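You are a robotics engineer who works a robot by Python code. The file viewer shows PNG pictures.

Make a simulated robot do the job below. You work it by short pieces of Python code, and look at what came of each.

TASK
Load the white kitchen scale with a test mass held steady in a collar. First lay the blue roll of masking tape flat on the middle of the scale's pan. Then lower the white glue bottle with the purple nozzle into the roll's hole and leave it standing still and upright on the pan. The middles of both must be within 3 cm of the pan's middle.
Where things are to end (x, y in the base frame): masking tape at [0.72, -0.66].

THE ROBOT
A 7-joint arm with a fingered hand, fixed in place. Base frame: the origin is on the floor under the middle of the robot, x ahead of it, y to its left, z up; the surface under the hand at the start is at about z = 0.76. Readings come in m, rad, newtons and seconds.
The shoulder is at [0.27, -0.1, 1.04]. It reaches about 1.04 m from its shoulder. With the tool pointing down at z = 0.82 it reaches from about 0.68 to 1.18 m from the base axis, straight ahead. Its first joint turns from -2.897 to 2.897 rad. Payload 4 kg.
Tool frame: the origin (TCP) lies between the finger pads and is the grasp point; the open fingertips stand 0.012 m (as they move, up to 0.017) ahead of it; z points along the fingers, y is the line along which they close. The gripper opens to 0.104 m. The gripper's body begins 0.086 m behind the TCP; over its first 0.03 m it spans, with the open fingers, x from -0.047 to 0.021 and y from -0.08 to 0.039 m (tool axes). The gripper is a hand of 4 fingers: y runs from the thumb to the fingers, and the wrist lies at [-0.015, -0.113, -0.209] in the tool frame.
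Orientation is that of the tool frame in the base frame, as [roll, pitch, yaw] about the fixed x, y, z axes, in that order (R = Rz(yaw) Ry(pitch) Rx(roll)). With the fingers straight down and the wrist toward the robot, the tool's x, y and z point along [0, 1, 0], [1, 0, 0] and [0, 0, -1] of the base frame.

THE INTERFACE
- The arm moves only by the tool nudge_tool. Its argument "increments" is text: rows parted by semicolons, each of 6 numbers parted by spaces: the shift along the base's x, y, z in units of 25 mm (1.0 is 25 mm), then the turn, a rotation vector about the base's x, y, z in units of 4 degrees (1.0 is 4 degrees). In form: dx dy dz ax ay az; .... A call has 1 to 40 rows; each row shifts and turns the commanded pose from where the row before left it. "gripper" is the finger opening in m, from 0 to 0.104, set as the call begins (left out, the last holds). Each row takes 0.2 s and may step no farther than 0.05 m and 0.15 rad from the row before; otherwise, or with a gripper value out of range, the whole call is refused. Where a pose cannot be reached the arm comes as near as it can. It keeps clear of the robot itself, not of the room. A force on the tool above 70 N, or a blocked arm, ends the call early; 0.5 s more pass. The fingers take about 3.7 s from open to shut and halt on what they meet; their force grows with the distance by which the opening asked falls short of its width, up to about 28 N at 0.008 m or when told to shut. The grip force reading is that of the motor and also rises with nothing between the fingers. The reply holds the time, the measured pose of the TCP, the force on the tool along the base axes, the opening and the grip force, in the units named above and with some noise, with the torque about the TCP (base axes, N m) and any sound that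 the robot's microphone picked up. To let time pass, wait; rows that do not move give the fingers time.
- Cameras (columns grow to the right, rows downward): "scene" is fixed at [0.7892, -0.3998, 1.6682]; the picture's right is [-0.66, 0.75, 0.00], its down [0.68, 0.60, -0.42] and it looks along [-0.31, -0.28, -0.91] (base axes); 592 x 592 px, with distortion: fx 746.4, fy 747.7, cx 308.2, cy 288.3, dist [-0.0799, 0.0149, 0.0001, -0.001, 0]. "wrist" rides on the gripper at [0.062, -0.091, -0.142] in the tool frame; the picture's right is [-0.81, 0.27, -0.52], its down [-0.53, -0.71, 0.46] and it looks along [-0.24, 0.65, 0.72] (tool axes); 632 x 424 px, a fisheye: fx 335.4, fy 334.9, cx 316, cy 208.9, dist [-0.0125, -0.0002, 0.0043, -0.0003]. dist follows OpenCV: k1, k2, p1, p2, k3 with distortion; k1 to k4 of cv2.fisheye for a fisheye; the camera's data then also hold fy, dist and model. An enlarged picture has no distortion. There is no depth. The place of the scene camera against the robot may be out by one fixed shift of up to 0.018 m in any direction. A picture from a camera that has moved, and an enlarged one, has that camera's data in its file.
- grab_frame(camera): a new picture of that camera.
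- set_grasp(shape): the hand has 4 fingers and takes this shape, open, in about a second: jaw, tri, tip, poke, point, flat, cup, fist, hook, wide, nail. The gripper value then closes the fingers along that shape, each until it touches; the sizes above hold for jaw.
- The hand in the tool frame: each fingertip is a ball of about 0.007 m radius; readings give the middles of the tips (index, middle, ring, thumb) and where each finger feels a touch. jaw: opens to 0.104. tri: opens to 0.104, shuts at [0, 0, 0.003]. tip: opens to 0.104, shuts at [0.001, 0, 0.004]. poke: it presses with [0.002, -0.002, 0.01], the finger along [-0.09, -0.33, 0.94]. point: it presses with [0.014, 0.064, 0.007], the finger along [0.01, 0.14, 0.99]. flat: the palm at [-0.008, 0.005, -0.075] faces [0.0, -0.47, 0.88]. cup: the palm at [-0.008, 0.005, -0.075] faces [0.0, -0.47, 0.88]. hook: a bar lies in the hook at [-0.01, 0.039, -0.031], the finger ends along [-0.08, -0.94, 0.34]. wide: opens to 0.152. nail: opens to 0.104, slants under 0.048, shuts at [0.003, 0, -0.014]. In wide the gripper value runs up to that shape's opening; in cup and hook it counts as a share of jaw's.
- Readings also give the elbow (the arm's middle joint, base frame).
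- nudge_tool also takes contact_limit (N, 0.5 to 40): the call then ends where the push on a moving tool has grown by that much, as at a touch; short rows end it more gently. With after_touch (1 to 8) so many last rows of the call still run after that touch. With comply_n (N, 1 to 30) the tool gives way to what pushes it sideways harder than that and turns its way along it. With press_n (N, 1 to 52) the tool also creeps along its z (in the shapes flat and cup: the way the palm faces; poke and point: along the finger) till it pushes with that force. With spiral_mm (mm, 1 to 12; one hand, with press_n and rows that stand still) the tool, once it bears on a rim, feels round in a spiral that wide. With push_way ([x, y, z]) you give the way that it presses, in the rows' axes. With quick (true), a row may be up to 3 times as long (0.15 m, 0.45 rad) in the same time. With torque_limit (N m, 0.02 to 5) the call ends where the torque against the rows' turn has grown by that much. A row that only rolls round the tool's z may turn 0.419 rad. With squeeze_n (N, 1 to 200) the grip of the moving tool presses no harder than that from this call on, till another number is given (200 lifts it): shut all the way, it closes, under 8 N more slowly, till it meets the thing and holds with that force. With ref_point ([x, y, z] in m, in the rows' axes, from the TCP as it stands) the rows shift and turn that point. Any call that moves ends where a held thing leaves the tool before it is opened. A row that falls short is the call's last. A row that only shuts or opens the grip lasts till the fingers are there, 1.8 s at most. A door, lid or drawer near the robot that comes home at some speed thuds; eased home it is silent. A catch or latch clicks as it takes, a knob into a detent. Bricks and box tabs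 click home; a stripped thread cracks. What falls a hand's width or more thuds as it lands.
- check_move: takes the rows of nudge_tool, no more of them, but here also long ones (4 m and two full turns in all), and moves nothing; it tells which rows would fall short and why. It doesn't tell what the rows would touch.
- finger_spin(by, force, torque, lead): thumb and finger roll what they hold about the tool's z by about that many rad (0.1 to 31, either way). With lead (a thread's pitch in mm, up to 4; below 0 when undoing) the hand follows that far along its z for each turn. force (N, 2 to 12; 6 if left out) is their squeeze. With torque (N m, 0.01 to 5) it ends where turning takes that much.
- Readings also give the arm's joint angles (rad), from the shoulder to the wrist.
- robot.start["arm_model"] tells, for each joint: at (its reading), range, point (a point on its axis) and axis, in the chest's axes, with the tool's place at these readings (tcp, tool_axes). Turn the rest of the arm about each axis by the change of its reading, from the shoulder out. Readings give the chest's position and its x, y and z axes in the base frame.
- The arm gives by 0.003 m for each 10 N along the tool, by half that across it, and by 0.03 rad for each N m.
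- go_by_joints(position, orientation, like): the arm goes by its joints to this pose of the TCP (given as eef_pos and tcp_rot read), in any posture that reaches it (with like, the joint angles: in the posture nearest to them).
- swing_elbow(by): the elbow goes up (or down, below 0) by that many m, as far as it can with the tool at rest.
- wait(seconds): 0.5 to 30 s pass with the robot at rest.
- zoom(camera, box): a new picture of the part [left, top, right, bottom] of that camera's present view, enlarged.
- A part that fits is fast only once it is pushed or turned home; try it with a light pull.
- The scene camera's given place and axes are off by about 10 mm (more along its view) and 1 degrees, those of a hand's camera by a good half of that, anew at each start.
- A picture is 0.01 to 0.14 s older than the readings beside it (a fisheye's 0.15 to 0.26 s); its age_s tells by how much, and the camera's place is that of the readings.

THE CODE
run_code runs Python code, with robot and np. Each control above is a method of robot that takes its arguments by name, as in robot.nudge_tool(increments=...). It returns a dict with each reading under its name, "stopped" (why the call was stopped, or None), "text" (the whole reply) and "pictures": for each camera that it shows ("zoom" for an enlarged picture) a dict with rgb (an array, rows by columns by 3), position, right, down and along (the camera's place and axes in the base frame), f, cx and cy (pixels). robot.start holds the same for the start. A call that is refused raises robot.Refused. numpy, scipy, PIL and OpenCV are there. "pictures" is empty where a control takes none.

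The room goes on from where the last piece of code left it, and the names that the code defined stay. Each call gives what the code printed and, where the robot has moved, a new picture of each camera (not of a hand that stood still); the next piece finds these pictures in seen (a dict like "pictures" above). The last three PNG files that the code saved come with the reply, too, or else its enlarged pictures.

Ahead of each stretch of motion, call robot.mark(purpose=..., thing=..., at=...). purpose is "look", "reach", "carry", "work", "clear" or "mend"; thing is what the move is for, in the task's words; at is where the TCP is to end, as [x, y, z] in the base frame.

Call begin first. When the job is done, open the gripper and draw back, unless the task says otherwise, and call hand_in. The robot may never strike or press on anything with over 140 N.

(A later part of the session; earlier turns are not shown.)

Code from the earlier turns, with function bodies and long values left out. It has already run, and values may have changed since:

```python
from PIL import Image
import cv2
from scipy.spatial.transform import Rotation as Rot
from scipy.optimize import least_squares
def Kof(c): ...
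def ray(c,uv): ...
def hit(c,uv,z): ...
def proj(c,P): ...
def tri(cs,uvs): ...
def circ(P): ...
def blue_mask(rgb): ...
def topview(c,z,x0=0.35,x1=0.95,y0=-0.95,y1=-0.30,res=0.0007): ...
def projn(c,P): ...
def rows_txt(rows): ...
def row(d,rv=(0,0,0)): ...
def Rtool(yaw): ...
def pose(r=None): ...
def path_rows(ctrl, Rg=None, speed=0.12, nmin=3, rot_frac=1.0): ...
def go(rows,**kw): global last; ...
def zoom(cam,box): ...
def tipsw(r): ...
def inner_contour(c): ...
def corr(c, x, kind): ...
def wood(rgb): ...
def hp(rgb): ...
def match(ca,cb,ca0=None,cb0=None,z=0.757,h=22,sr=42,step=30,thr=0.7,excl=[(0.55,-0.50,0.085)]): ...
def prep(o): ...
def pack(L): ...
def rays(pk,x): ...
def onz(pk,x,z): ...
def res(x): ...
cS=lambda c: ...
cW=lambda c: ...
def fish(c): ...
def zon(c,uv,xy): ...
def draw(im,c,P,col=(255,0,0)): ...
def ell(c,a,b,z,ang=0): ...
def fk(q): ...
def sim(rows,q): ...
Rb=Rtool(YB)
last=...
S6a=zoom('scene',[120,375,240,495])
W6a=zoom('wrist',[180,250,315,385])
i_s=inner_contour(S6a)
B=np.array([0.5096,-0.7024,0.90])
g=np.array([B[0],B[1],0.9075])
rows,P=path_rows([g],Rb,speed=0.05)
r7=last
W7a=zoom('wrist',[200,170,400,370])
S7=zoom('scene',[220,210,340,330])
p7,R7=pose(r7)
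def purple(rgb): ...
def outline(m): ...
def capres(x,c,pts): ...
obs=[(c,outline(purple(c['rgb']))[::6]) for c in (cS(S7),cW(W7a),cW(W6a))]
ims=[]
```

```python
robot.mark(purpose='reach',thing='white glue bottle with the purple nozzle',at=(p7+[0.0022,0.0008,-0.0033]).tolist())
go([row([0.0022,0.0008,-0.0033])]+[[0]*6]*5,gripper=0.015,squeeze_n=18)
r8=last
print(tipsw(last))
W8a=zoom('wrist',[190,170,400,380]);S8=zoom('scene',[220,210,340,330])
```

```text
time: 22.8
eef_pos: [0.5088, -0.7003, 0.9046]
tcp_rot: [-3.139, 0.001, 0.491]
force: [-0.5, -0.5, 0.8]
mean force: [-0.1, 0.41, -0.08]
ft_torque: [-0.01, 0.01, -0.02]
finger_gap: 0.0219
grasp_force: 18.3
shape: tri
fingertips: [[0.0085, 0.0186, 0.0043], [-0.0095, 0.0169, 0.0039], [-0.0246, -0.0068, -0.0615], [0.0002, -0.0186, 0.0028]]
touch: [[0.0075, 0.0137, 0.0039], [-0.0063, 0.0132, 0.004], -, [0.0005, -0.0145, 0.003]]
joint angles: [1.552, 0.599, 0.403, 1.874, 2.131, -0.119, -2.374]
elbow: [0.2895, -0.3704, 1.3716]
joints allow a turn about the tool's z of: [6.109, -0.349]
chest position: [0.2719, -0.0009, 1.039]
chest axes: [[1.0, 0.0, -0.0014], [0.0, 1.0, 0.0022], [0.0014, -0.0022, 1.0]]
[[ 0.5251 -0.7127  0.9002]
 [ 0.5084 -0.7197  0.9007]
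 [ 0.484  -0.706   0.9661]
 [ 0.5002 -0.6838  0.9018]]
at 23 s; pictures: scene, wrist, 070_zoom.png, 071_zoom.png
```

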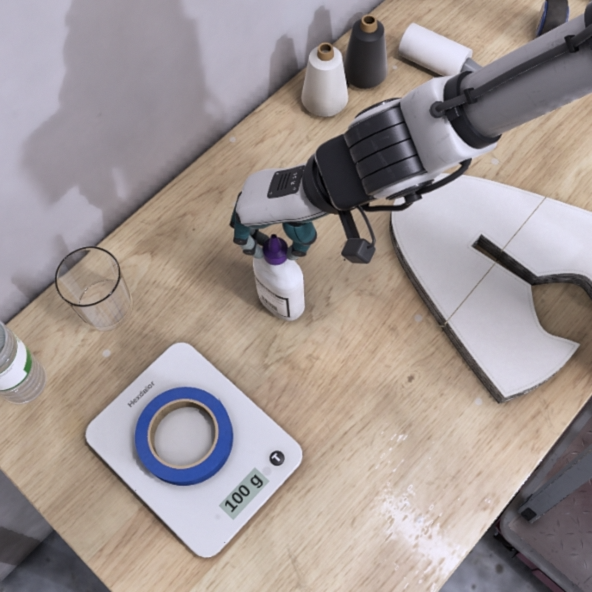

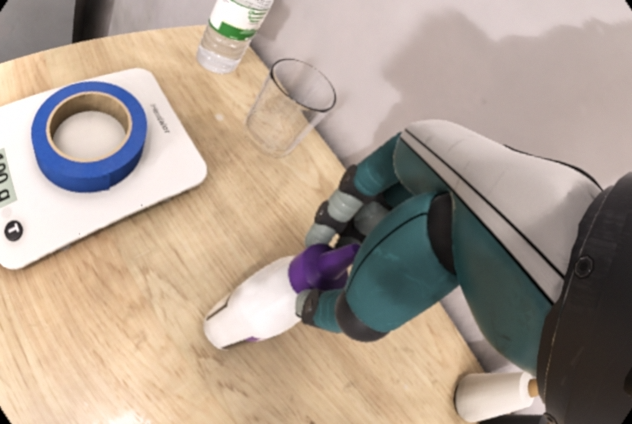

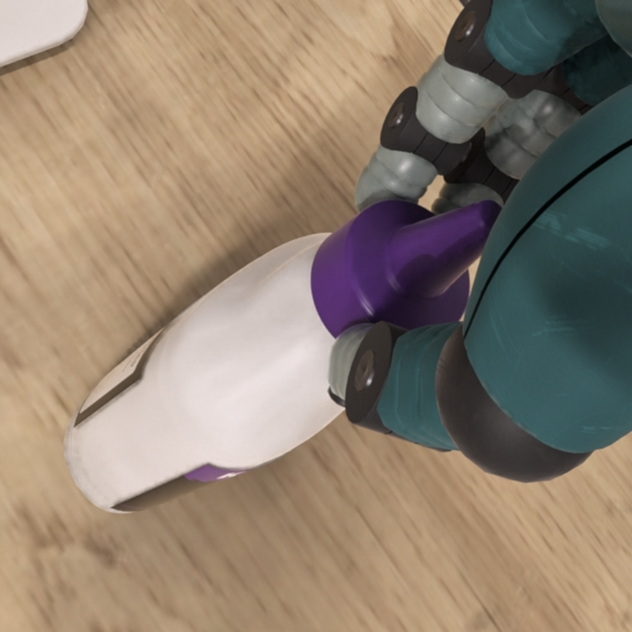

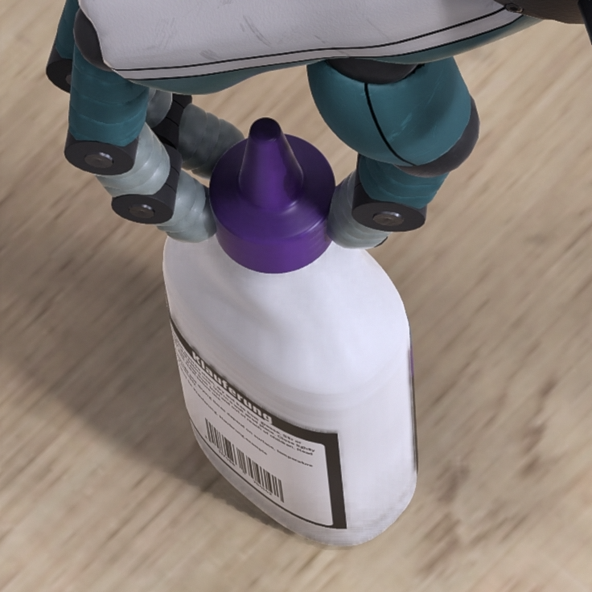

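```python
p8,R8=pose(r8)
H=np.array([0.7215,-0.6575])
robot.mark(purpose='carry',thing='white glue bottle with the purple nozzle',at=[H[0],H[1],0.924])
rows,P=path_rows([p8+[0,0,0.05],p8+[0.02,0.004,0.068]],Rb,speed=0.05)
go(rows)
r9=last
W9a=zoom('wrist',[190,170,400,380]);S9=zoom('scene',[200,190,340,330])
```

```text
time: 24.8
eef_pos: [0.5307, -0.6963, 0.9724]
tcp_rot: [-3.139, 0.001, 0.491]
force: [0.1, 0.3, -1.8]
ft_torque: [0.03, -0.05, -0.01]
finger_gap: 0.0218
grasp_force: 17.8
shape: tri
fingertips: [[0.0085, 0.0186, 0.0043], [-0.0095, 0.0169, 0.0039], [-0.0252, -0.0051, -0.0653], [0.0002, -0.0186, 0.0028]]
touch: [[0.0068, 0.0142, 0.0044], [-0.0063, 0.0131, 0.0045], -, [-0.0001, -0.0134, 0.003]]
joint angles: [1.696, 0.552, 0.656, 1.817, 2.264, -0.311, -2.517]
elbow: [0.2658, -0.3476, 1.3863]
joints allow a turn about the tool's z of: [2.967, -0.349]
chest position: [0.2719, -0.001, 1.039]
chest axes: [[1.0, 0.0, -0.0014], [0.0, 1.0, 0.0023], [0.0014, -0.0023, 1.0]]
at 25 s; pictures: scene, wrist, 074_zoom.png, 075_zoom.png
```

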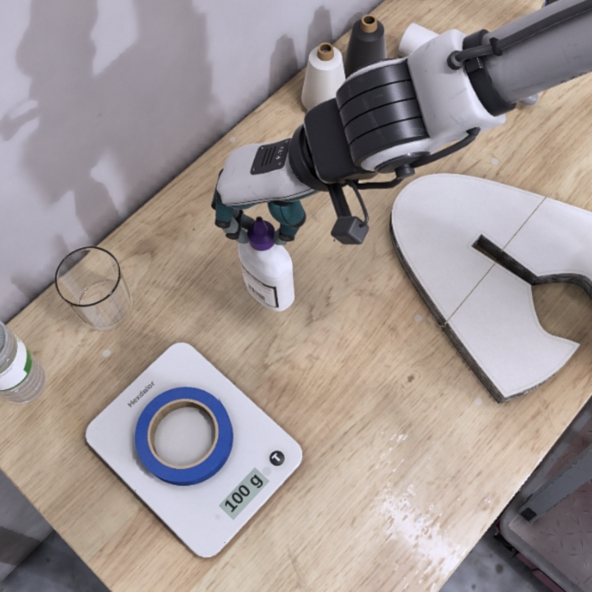

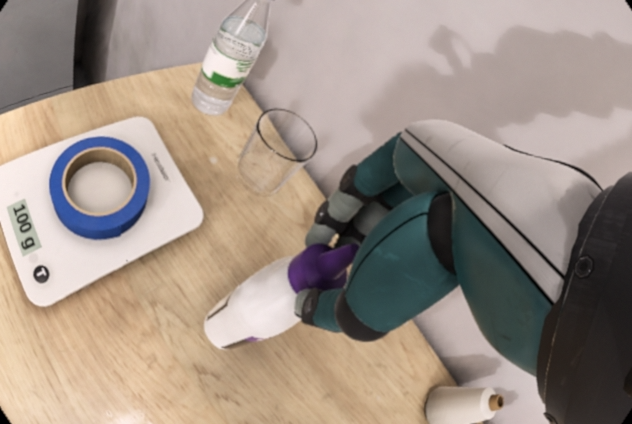

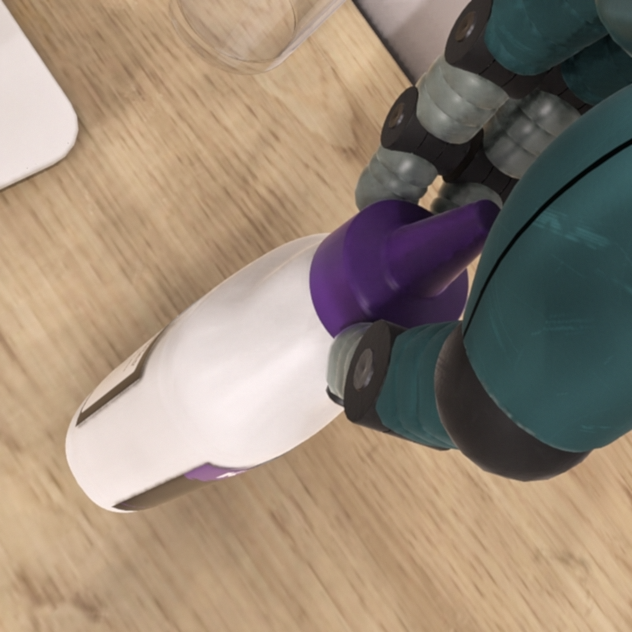

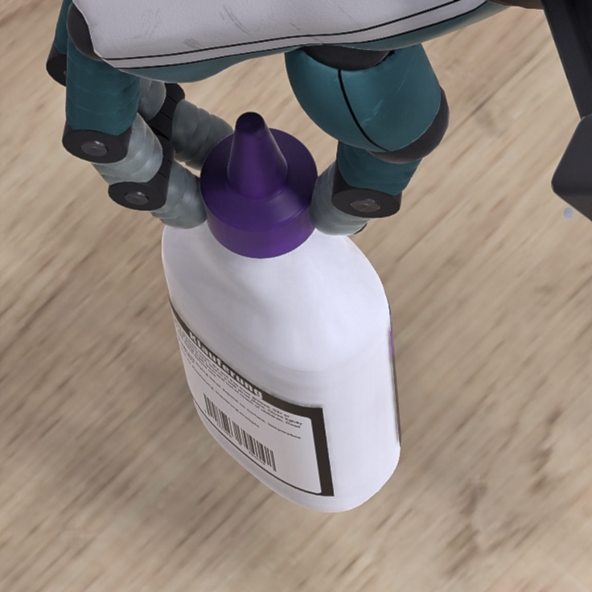

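```python
offb=R8.T@(np.array([0.5100,-0.7026,0.760])-p8)
Rp=Rot.from_rotvec([-0.0083,-0.0073,0]).as_matrix()@R8
hov=np.array([H[0],H[1],0.815])-Rp@offb
p9,_=pose()
rows,P=path_rows([p9+[0.08,0.016,0.012],hov+[0,0,0.03],hov],Rp,speed=0.075)
print(robot.check_move(increments=rows_txt(rows))['text'])
go(rows);print(hov)
r10=last
W10a=zoom('wrist',[160,240,320,400]);S10=zoom('scene',[110,365,250,505])
```

```text
every row is in reach
fingertips at the last pose, as now bent (base frame): [[0.733, -0.668, 0.955], [0.718, -0.675, 0.955], [0.693, -0.663, 1.025], [0.709, -0.639, 0.956]]
time: 28.1
eef_pos: [0.7191, -0.6548, 0.9585]
tcp_rot: [3.126, -0.003, 0.49]
force: [-0.8, -0.8, -2.7]
ft_torque: [0.01, 0.0, 0.0]
finger_gap: 0.0209
grasp_force: 17.6
shape: tri
fingertips: [[0.0092, 0.0169, 0.0042], [-0.0095, 0.0169, 0.0039], [-0.0252, -0.0051, -0.0653], [0.0002, -0.0186, 0.0028]]
touch: [[0.008, 0.0138, 0.0042], [-0.006, 0.0137, 0.004], -, [-0.0003, -0.0149, 0.0038]]
joint angles: [1.183, 0.635, 0.436, 1.634, 2.121, -0.417, -2.121]
elbow: [0.3929, -0.3556, 1.3619]
joints allow a turn about the tool's z of: [2.094, -0.698]
chest position: [0.2722, -0.0009, 1.039]
chest axes: [[1.0, 0.0, -0.0017], [0.0, 1.0, 0.0022], [0.0017, -0.0022, 1.0]]
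[ 0.7192 -0.654   0.9596]
at 28 s; pictures: scene, wrist, 079_zoom.png, 080_zoom.png
```

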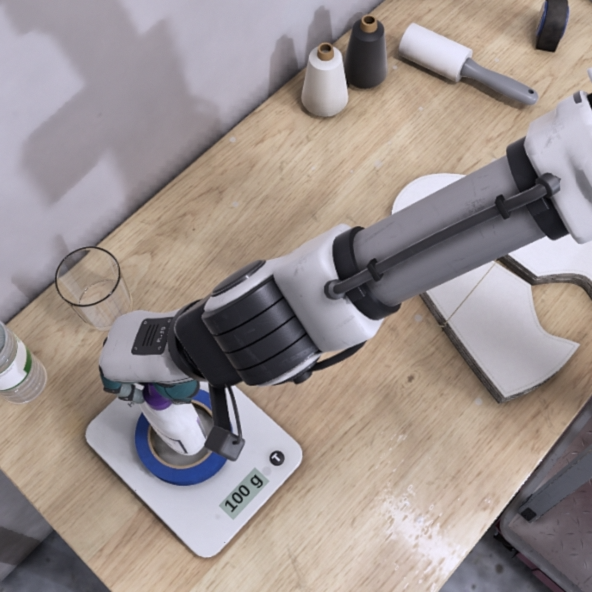

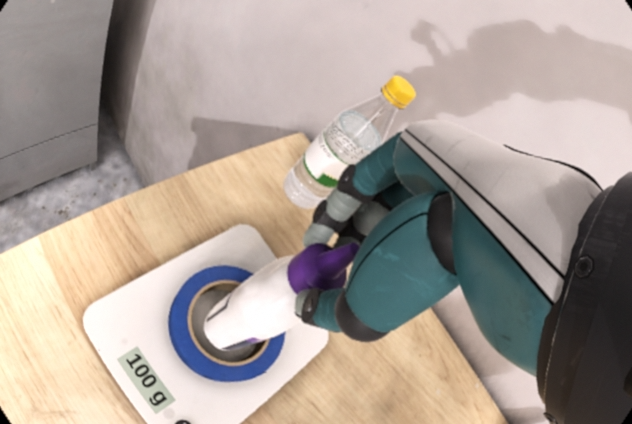

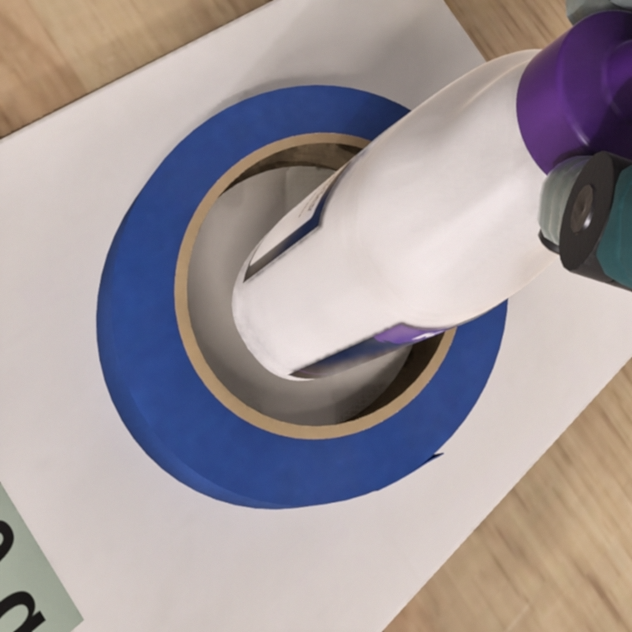

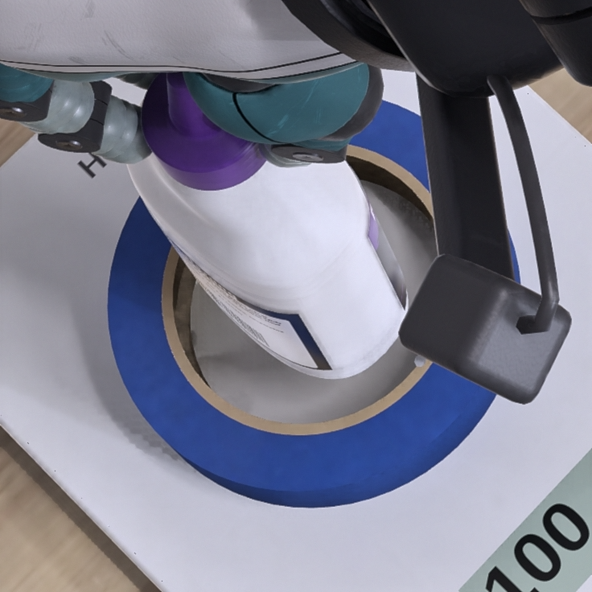

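```python
p10,R10=pose(r10);bb=p10+R10@offb;print('base by kinematics',bb)
print('hole wrist',circ(hit(cW(W10a),[(315,143),(187,290),(310,425),(225,190),(240,400),(410,385)],0.8035)))
print('hole scene',circ(hit(cS(S6a),i_s,0.8035))[:2])
print('base wrist',hit(cW(W10a),[(233,305),(245,345),(270,371),(300,380)],bb[2]+0.001))
print('base wrist before',hit(cW(W8a),[(64,445),(73,480),(95,505),(122,514)],0.761)-[0.51,-0.7026,0]+[H[0],H[1],0])
print('base scene',hit(cS(S10),[(335,379),(375,362),(400,332),(290,366),(250,340)],bb[2]+0.001))
def sup(c,a,b,z,n=2.6):
    t=np.linspace(0,2*np.pi,120);return np.c_[c[0]+a*np.sign(np.cos(t))*np.abs(np.cos(t))**(2/n),c[1]+b*np.sign(np.sin(t))*np.abs(np.sin(t))**(2/n),np.full(120,z)]
ims=[]
for c,cc,z in ((cS(S7),(0.51,-0.7026),0.761),(cS(S10),H,bb[2]+0.001),(cW(W10a),H,bb[2]+0.001)):
    im=c['rgb'].copy();draw(im,c,sup(cc,0.0215,0.0325,z));draw(im,c,ell(H,0.038,0.038,0.8035),(0,255,0));ims.append(im[:592,:592])
Image.fromarray(np.hstack(ims)).save('a.png')
```

```text
base by kinematics [ 0.722  -0.6591  0.814 ]
hole wrist (array([ 0.72  , -0.6579]), np.float64(0.037707981195965225), array([ 0.0001,  0.0001, -0.    , -0.0002,  0.0001, -0.    ]))
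hole scene (array([ 0.7219, -0.6573]), np.float64(0.041463168942803774))
base wrist [[ 0.7289 -0.6294  0.815 ]
 [ 0.719  -0.6267  0.815 ]
 [ 0.7101 -0.6283  0.815 ]
 [ 0.7036 -0.6331  0.815 ]]
base wrist before [[ 0.7321 -0.6268  0.761 ]
 [ 0.7222 -0.6238  0.761 ]
 [ 0.7125 -0.6252  0.761 ]
 [ 0.7055 -0.6301  0.761 ]]
base scene [[ 0.7355 -0.63    0.815 ]
 [ 0.7249 -0.6254  0.815 ]
 [ 0.7147 -0.6263  0.815 ]
 [ 0.7413 -0.6415  0.815 ]
 [ 0.7439 -0.6547  0.815 ]]
at 28 s; pictures: a.png
```

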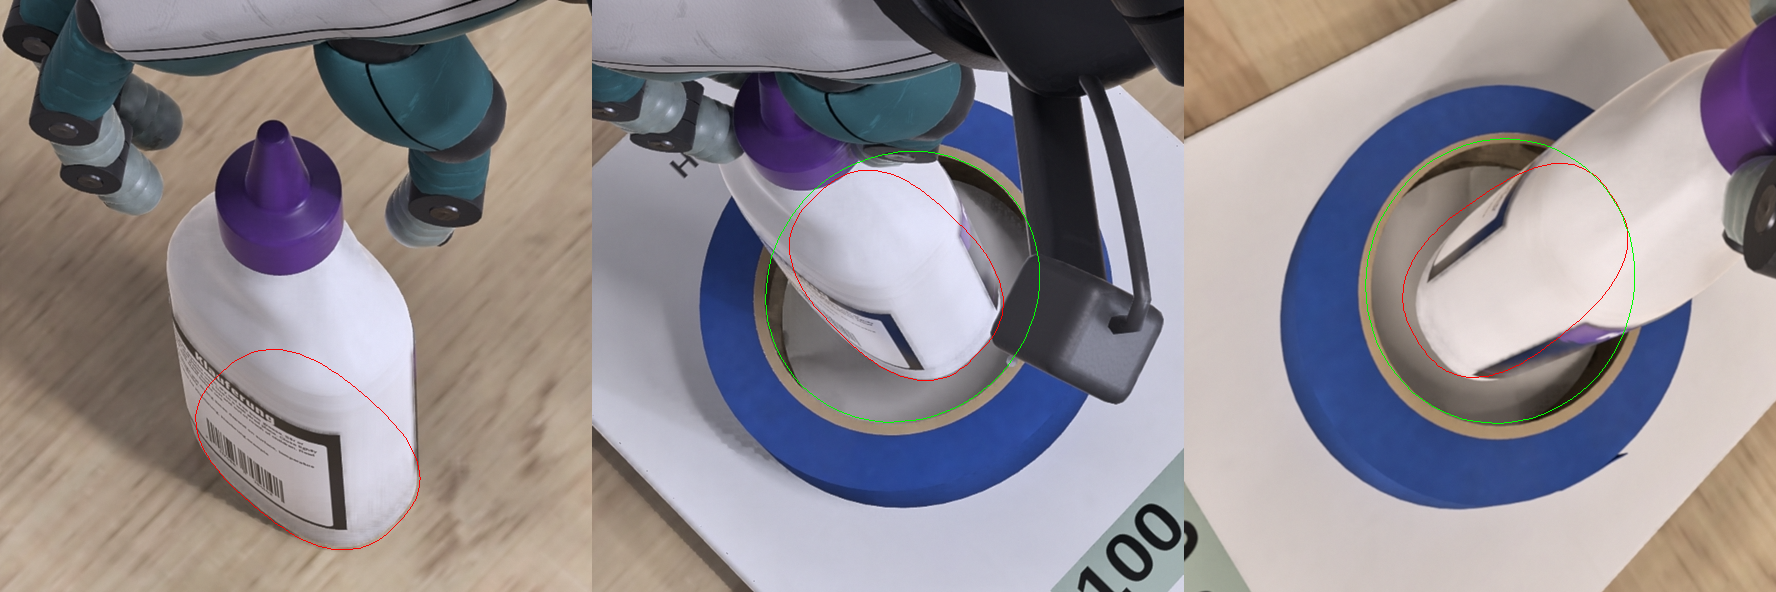

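```python
robot.mark(purpose='carry',thing='white glue bottle with the purple nozzle',at=[0.7195,-0.6538,0.924])
dz=[0.003,0.005,0.005,0.005,0.005,0.004,0.003,0.002,0.002,0.002,0.002]
rows=[row([0.0002,0.0005,-d] if i<2 else [0,0,-d]) for i,d in enumerate(dz)]
go(rows,contact_limit=3.5)
r11=last
p,R=pose();print(p+R@offb)
W11a=zoom('wrist',[130,220,334,424]);S11=zoom('scene',[110,365,280,535])
```

```text
time: 30.8
eef_pos: [0.7185, -0.6532, 0.922]
tcp_rot: [3.126, -0.003, 0.49]
force: [-0.7, -1.2, -1.2]
ft_torque: [0.02, 0.03, -0.02]
finger_gap: 0.0209
grasp_force: 18.0
shape: tri
fingertips: [[0.0077, 0.0177, 0.0041], [-0.0095, 0.0169, 0.0039], [-0.0252, -0.0051, -0.0653], [0.0011, -0.0187, 0.0031]]
touch: [[0.0069, 0.014, 0.0035], [-0.0064, 0.0129, 0.0042], -, [0.001, -0.0139, 0.003]]
joint angles: [1.124, 0.67, 0.349, 1.662, 2.026, -0.347, -1.998]
elbow: [0.4097, -0.3576, 1.3504]
joints allow a turn about the tool's z of: [2.269, -0.698]
chest position: [0.2721, -0.0008, 1.039]
chest axes: [[1.0, 0.0, -0.0017], [0.0, 1.0, 0.0022], [0.0017, -0.0022, 1.0]]
[ 0.7214 -0.6575  0.7775]
at 31 s; pictures: scene, wrist, 083_zoom.png, 084_zoom.png
```

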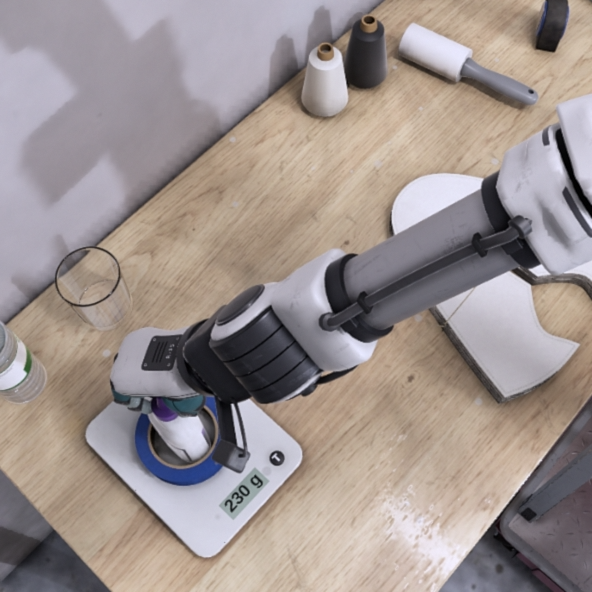

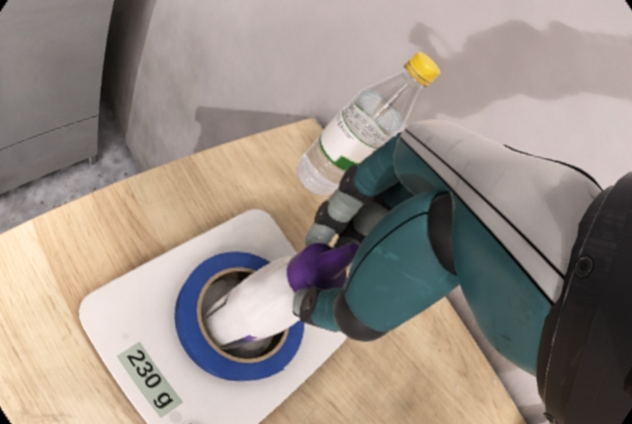

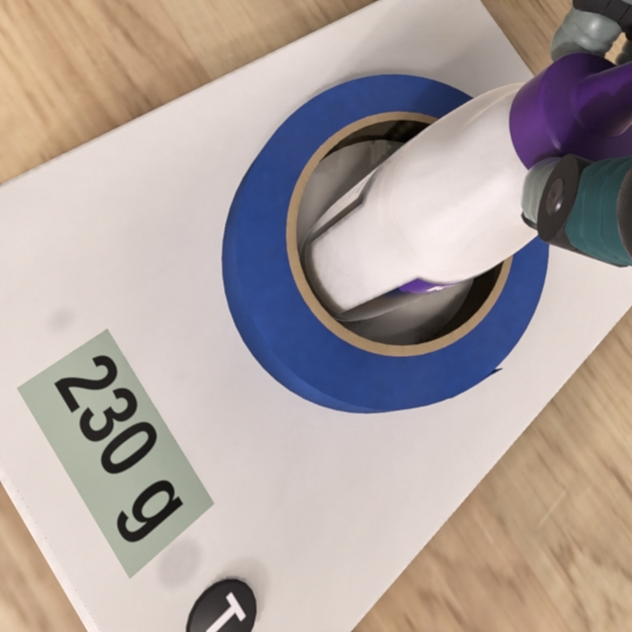

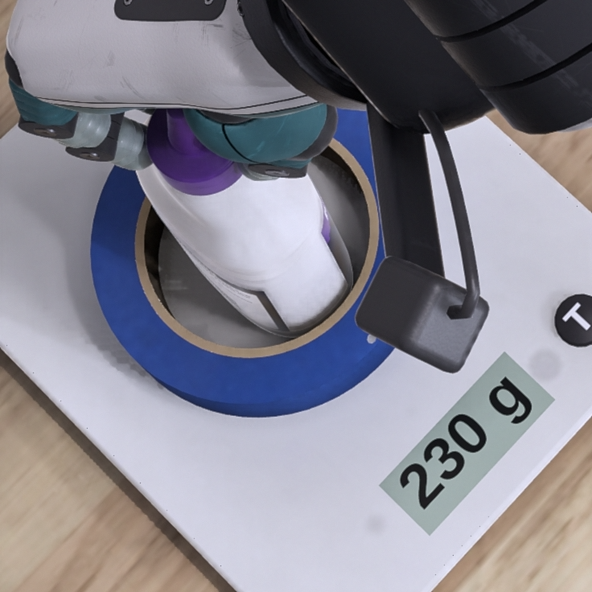

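```python
p11,_=pose()
end=np.array([0.63,-0.56,1.03])
robot.mark(purpose='clear',thing='white glue bottle with the purple nozzle',at=end.tolist())
go([[0]*6],gripper=0.06)
if last['finger_gap']>0.05:
    rows,P=path_rows([p11+[0,0,0.09],p11+[0,0,0.11],end],None,speed=0.08)
    go(rows,gripper=0.085)
S12=zoom('scene',[70,325,320,575])
```

```text
time: 32.1
eef_pos: [0.7189, -0.6535, 0.9209]
tcp_rot: [3.126, -0.003, 0.49]
force: [-0.3, 0.4, 0.3]
mean force: [0.0, -0.19, 0.21]
ft_torque: [-0.03, 0.0, -0.02]
finger_gap: 0.0613
grasp_force: 0.0
shape: tri
fingertips: [[0.0076, 0.0367, 0.0051], [-0.0087, 0.0377, 0.0047], [-0.0249, -0.007, -0.0556], [0.0001, -0.0385, 0.0026]]
joint angles: [1.122, 0.672, 0.347, 1.662, 2.025, -0.346, -1.995]
elbow: [0.4097, -0.3576, 1.3504]
joints allow a turn about the tool's z of: [2.269, -0.698]
chest position: [0.2721, -0.0008, 1.039]
chest axes: [[1.0, 0.0, -0.0016], [0.0, 1.0, 0.0021], [0.0016, -0.0021, 1.0]]
time: 35.1
eef_pos: [0.63, -0.5606, 1.0311]
tcp_rot: [3.124, -0.003, 0.49]
force: [-0.4, -0.4, 0.3]
ft_torque: [-0.02, 0.0, -0.02]
finger_gap: 0.0851
grasp_force: 0.0
shape: tri
fingertips: [[0.0077, 0.0489, 0.0034], [-0.0083, 0.0495, 0.0034], [-0.0243, -0.0064, -0.0549], [-0.0002, -0.051, 0.0033]]
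joint angles: [1.414, 0.291, 0.607, 1.986, 2.258, -0.368, -2.194]
elbow: [0.3187, -0.248, 1.436]
joints allow a turn about the tool's z of: [5.76, -0.698]
chest position: [0.2719, -0.0004, 1.039]
chest axes: [[1.0, 0.0, -0.0015], [0.0, 1.0, 0.0017], [0.0015, -0.0017, 1.0]]
at 35 s; pictures: scene, wrist, 088_zoom.png
```

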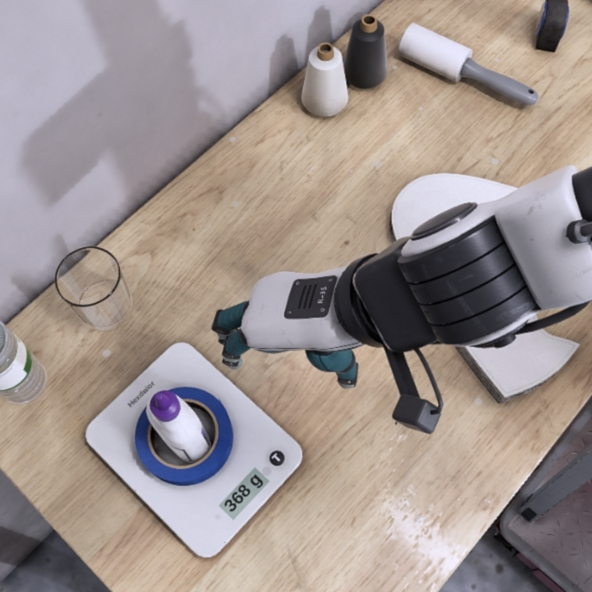

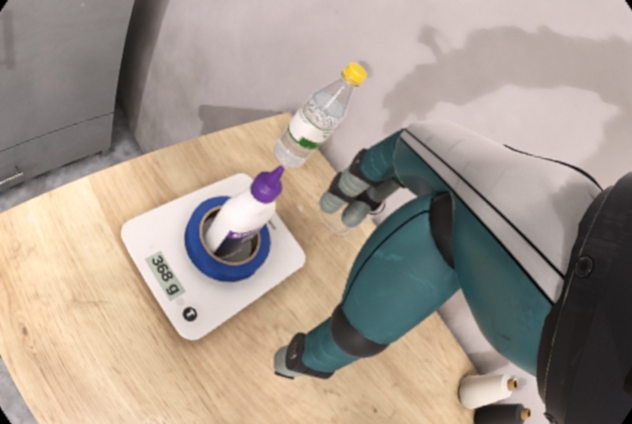

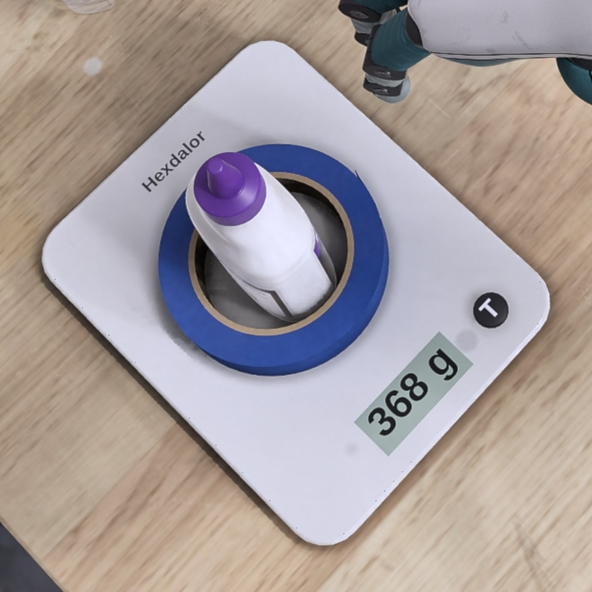

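```python
print('nozzle',tri([cS(S12),cW(seen['wrist'])],[(216,165),(281,168.5)]))
print('roll',circ(hit(cS(S12),[(159,255),(272,144),(385,245),(265,366),(190,335)],0.8035)))
import time;time.sleep(1.5)
S13=zoom('scene',[70,325,320,575])
for c in (S12,S13): print(np.argwhere(purple(c['rgb'])).mean(0),np.argwhere(blue_mask(c['rgb'])[100:400,100:420]).mean(0))
```

```text
nozzle (array([ 0.7208, -0.656 ,  0.9521]), [np.float64(1.3877461540447924e-05), np.float64(1.3877461540307816e-05)])
roll (array([ 0.7212, -0.657 ]), np.float64(0.055985482788727316), array([ 0.0004, -0.0002,  0.0001,  0.0001, -0.0005]))
[188.891  230.7761] [176.6432 184.3602]
[188.9435 230.7574] [176.6487 184.378 ]
at 35 s; pictures: 090_zoom.png
```

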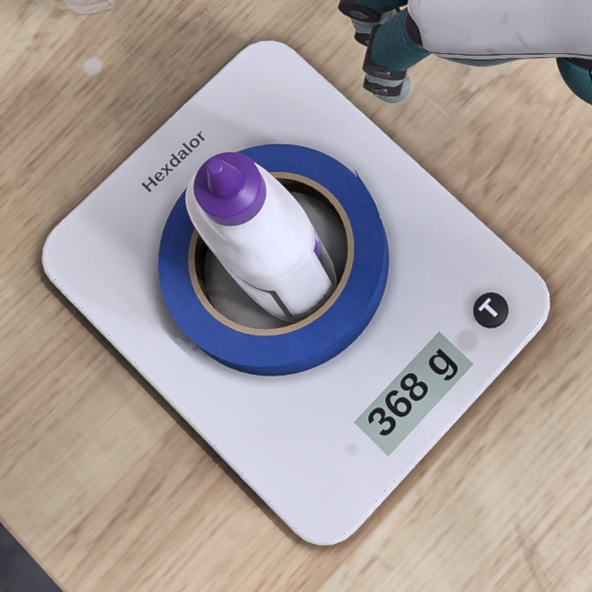

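Request:
hand_in()

```text
Handed in.
```

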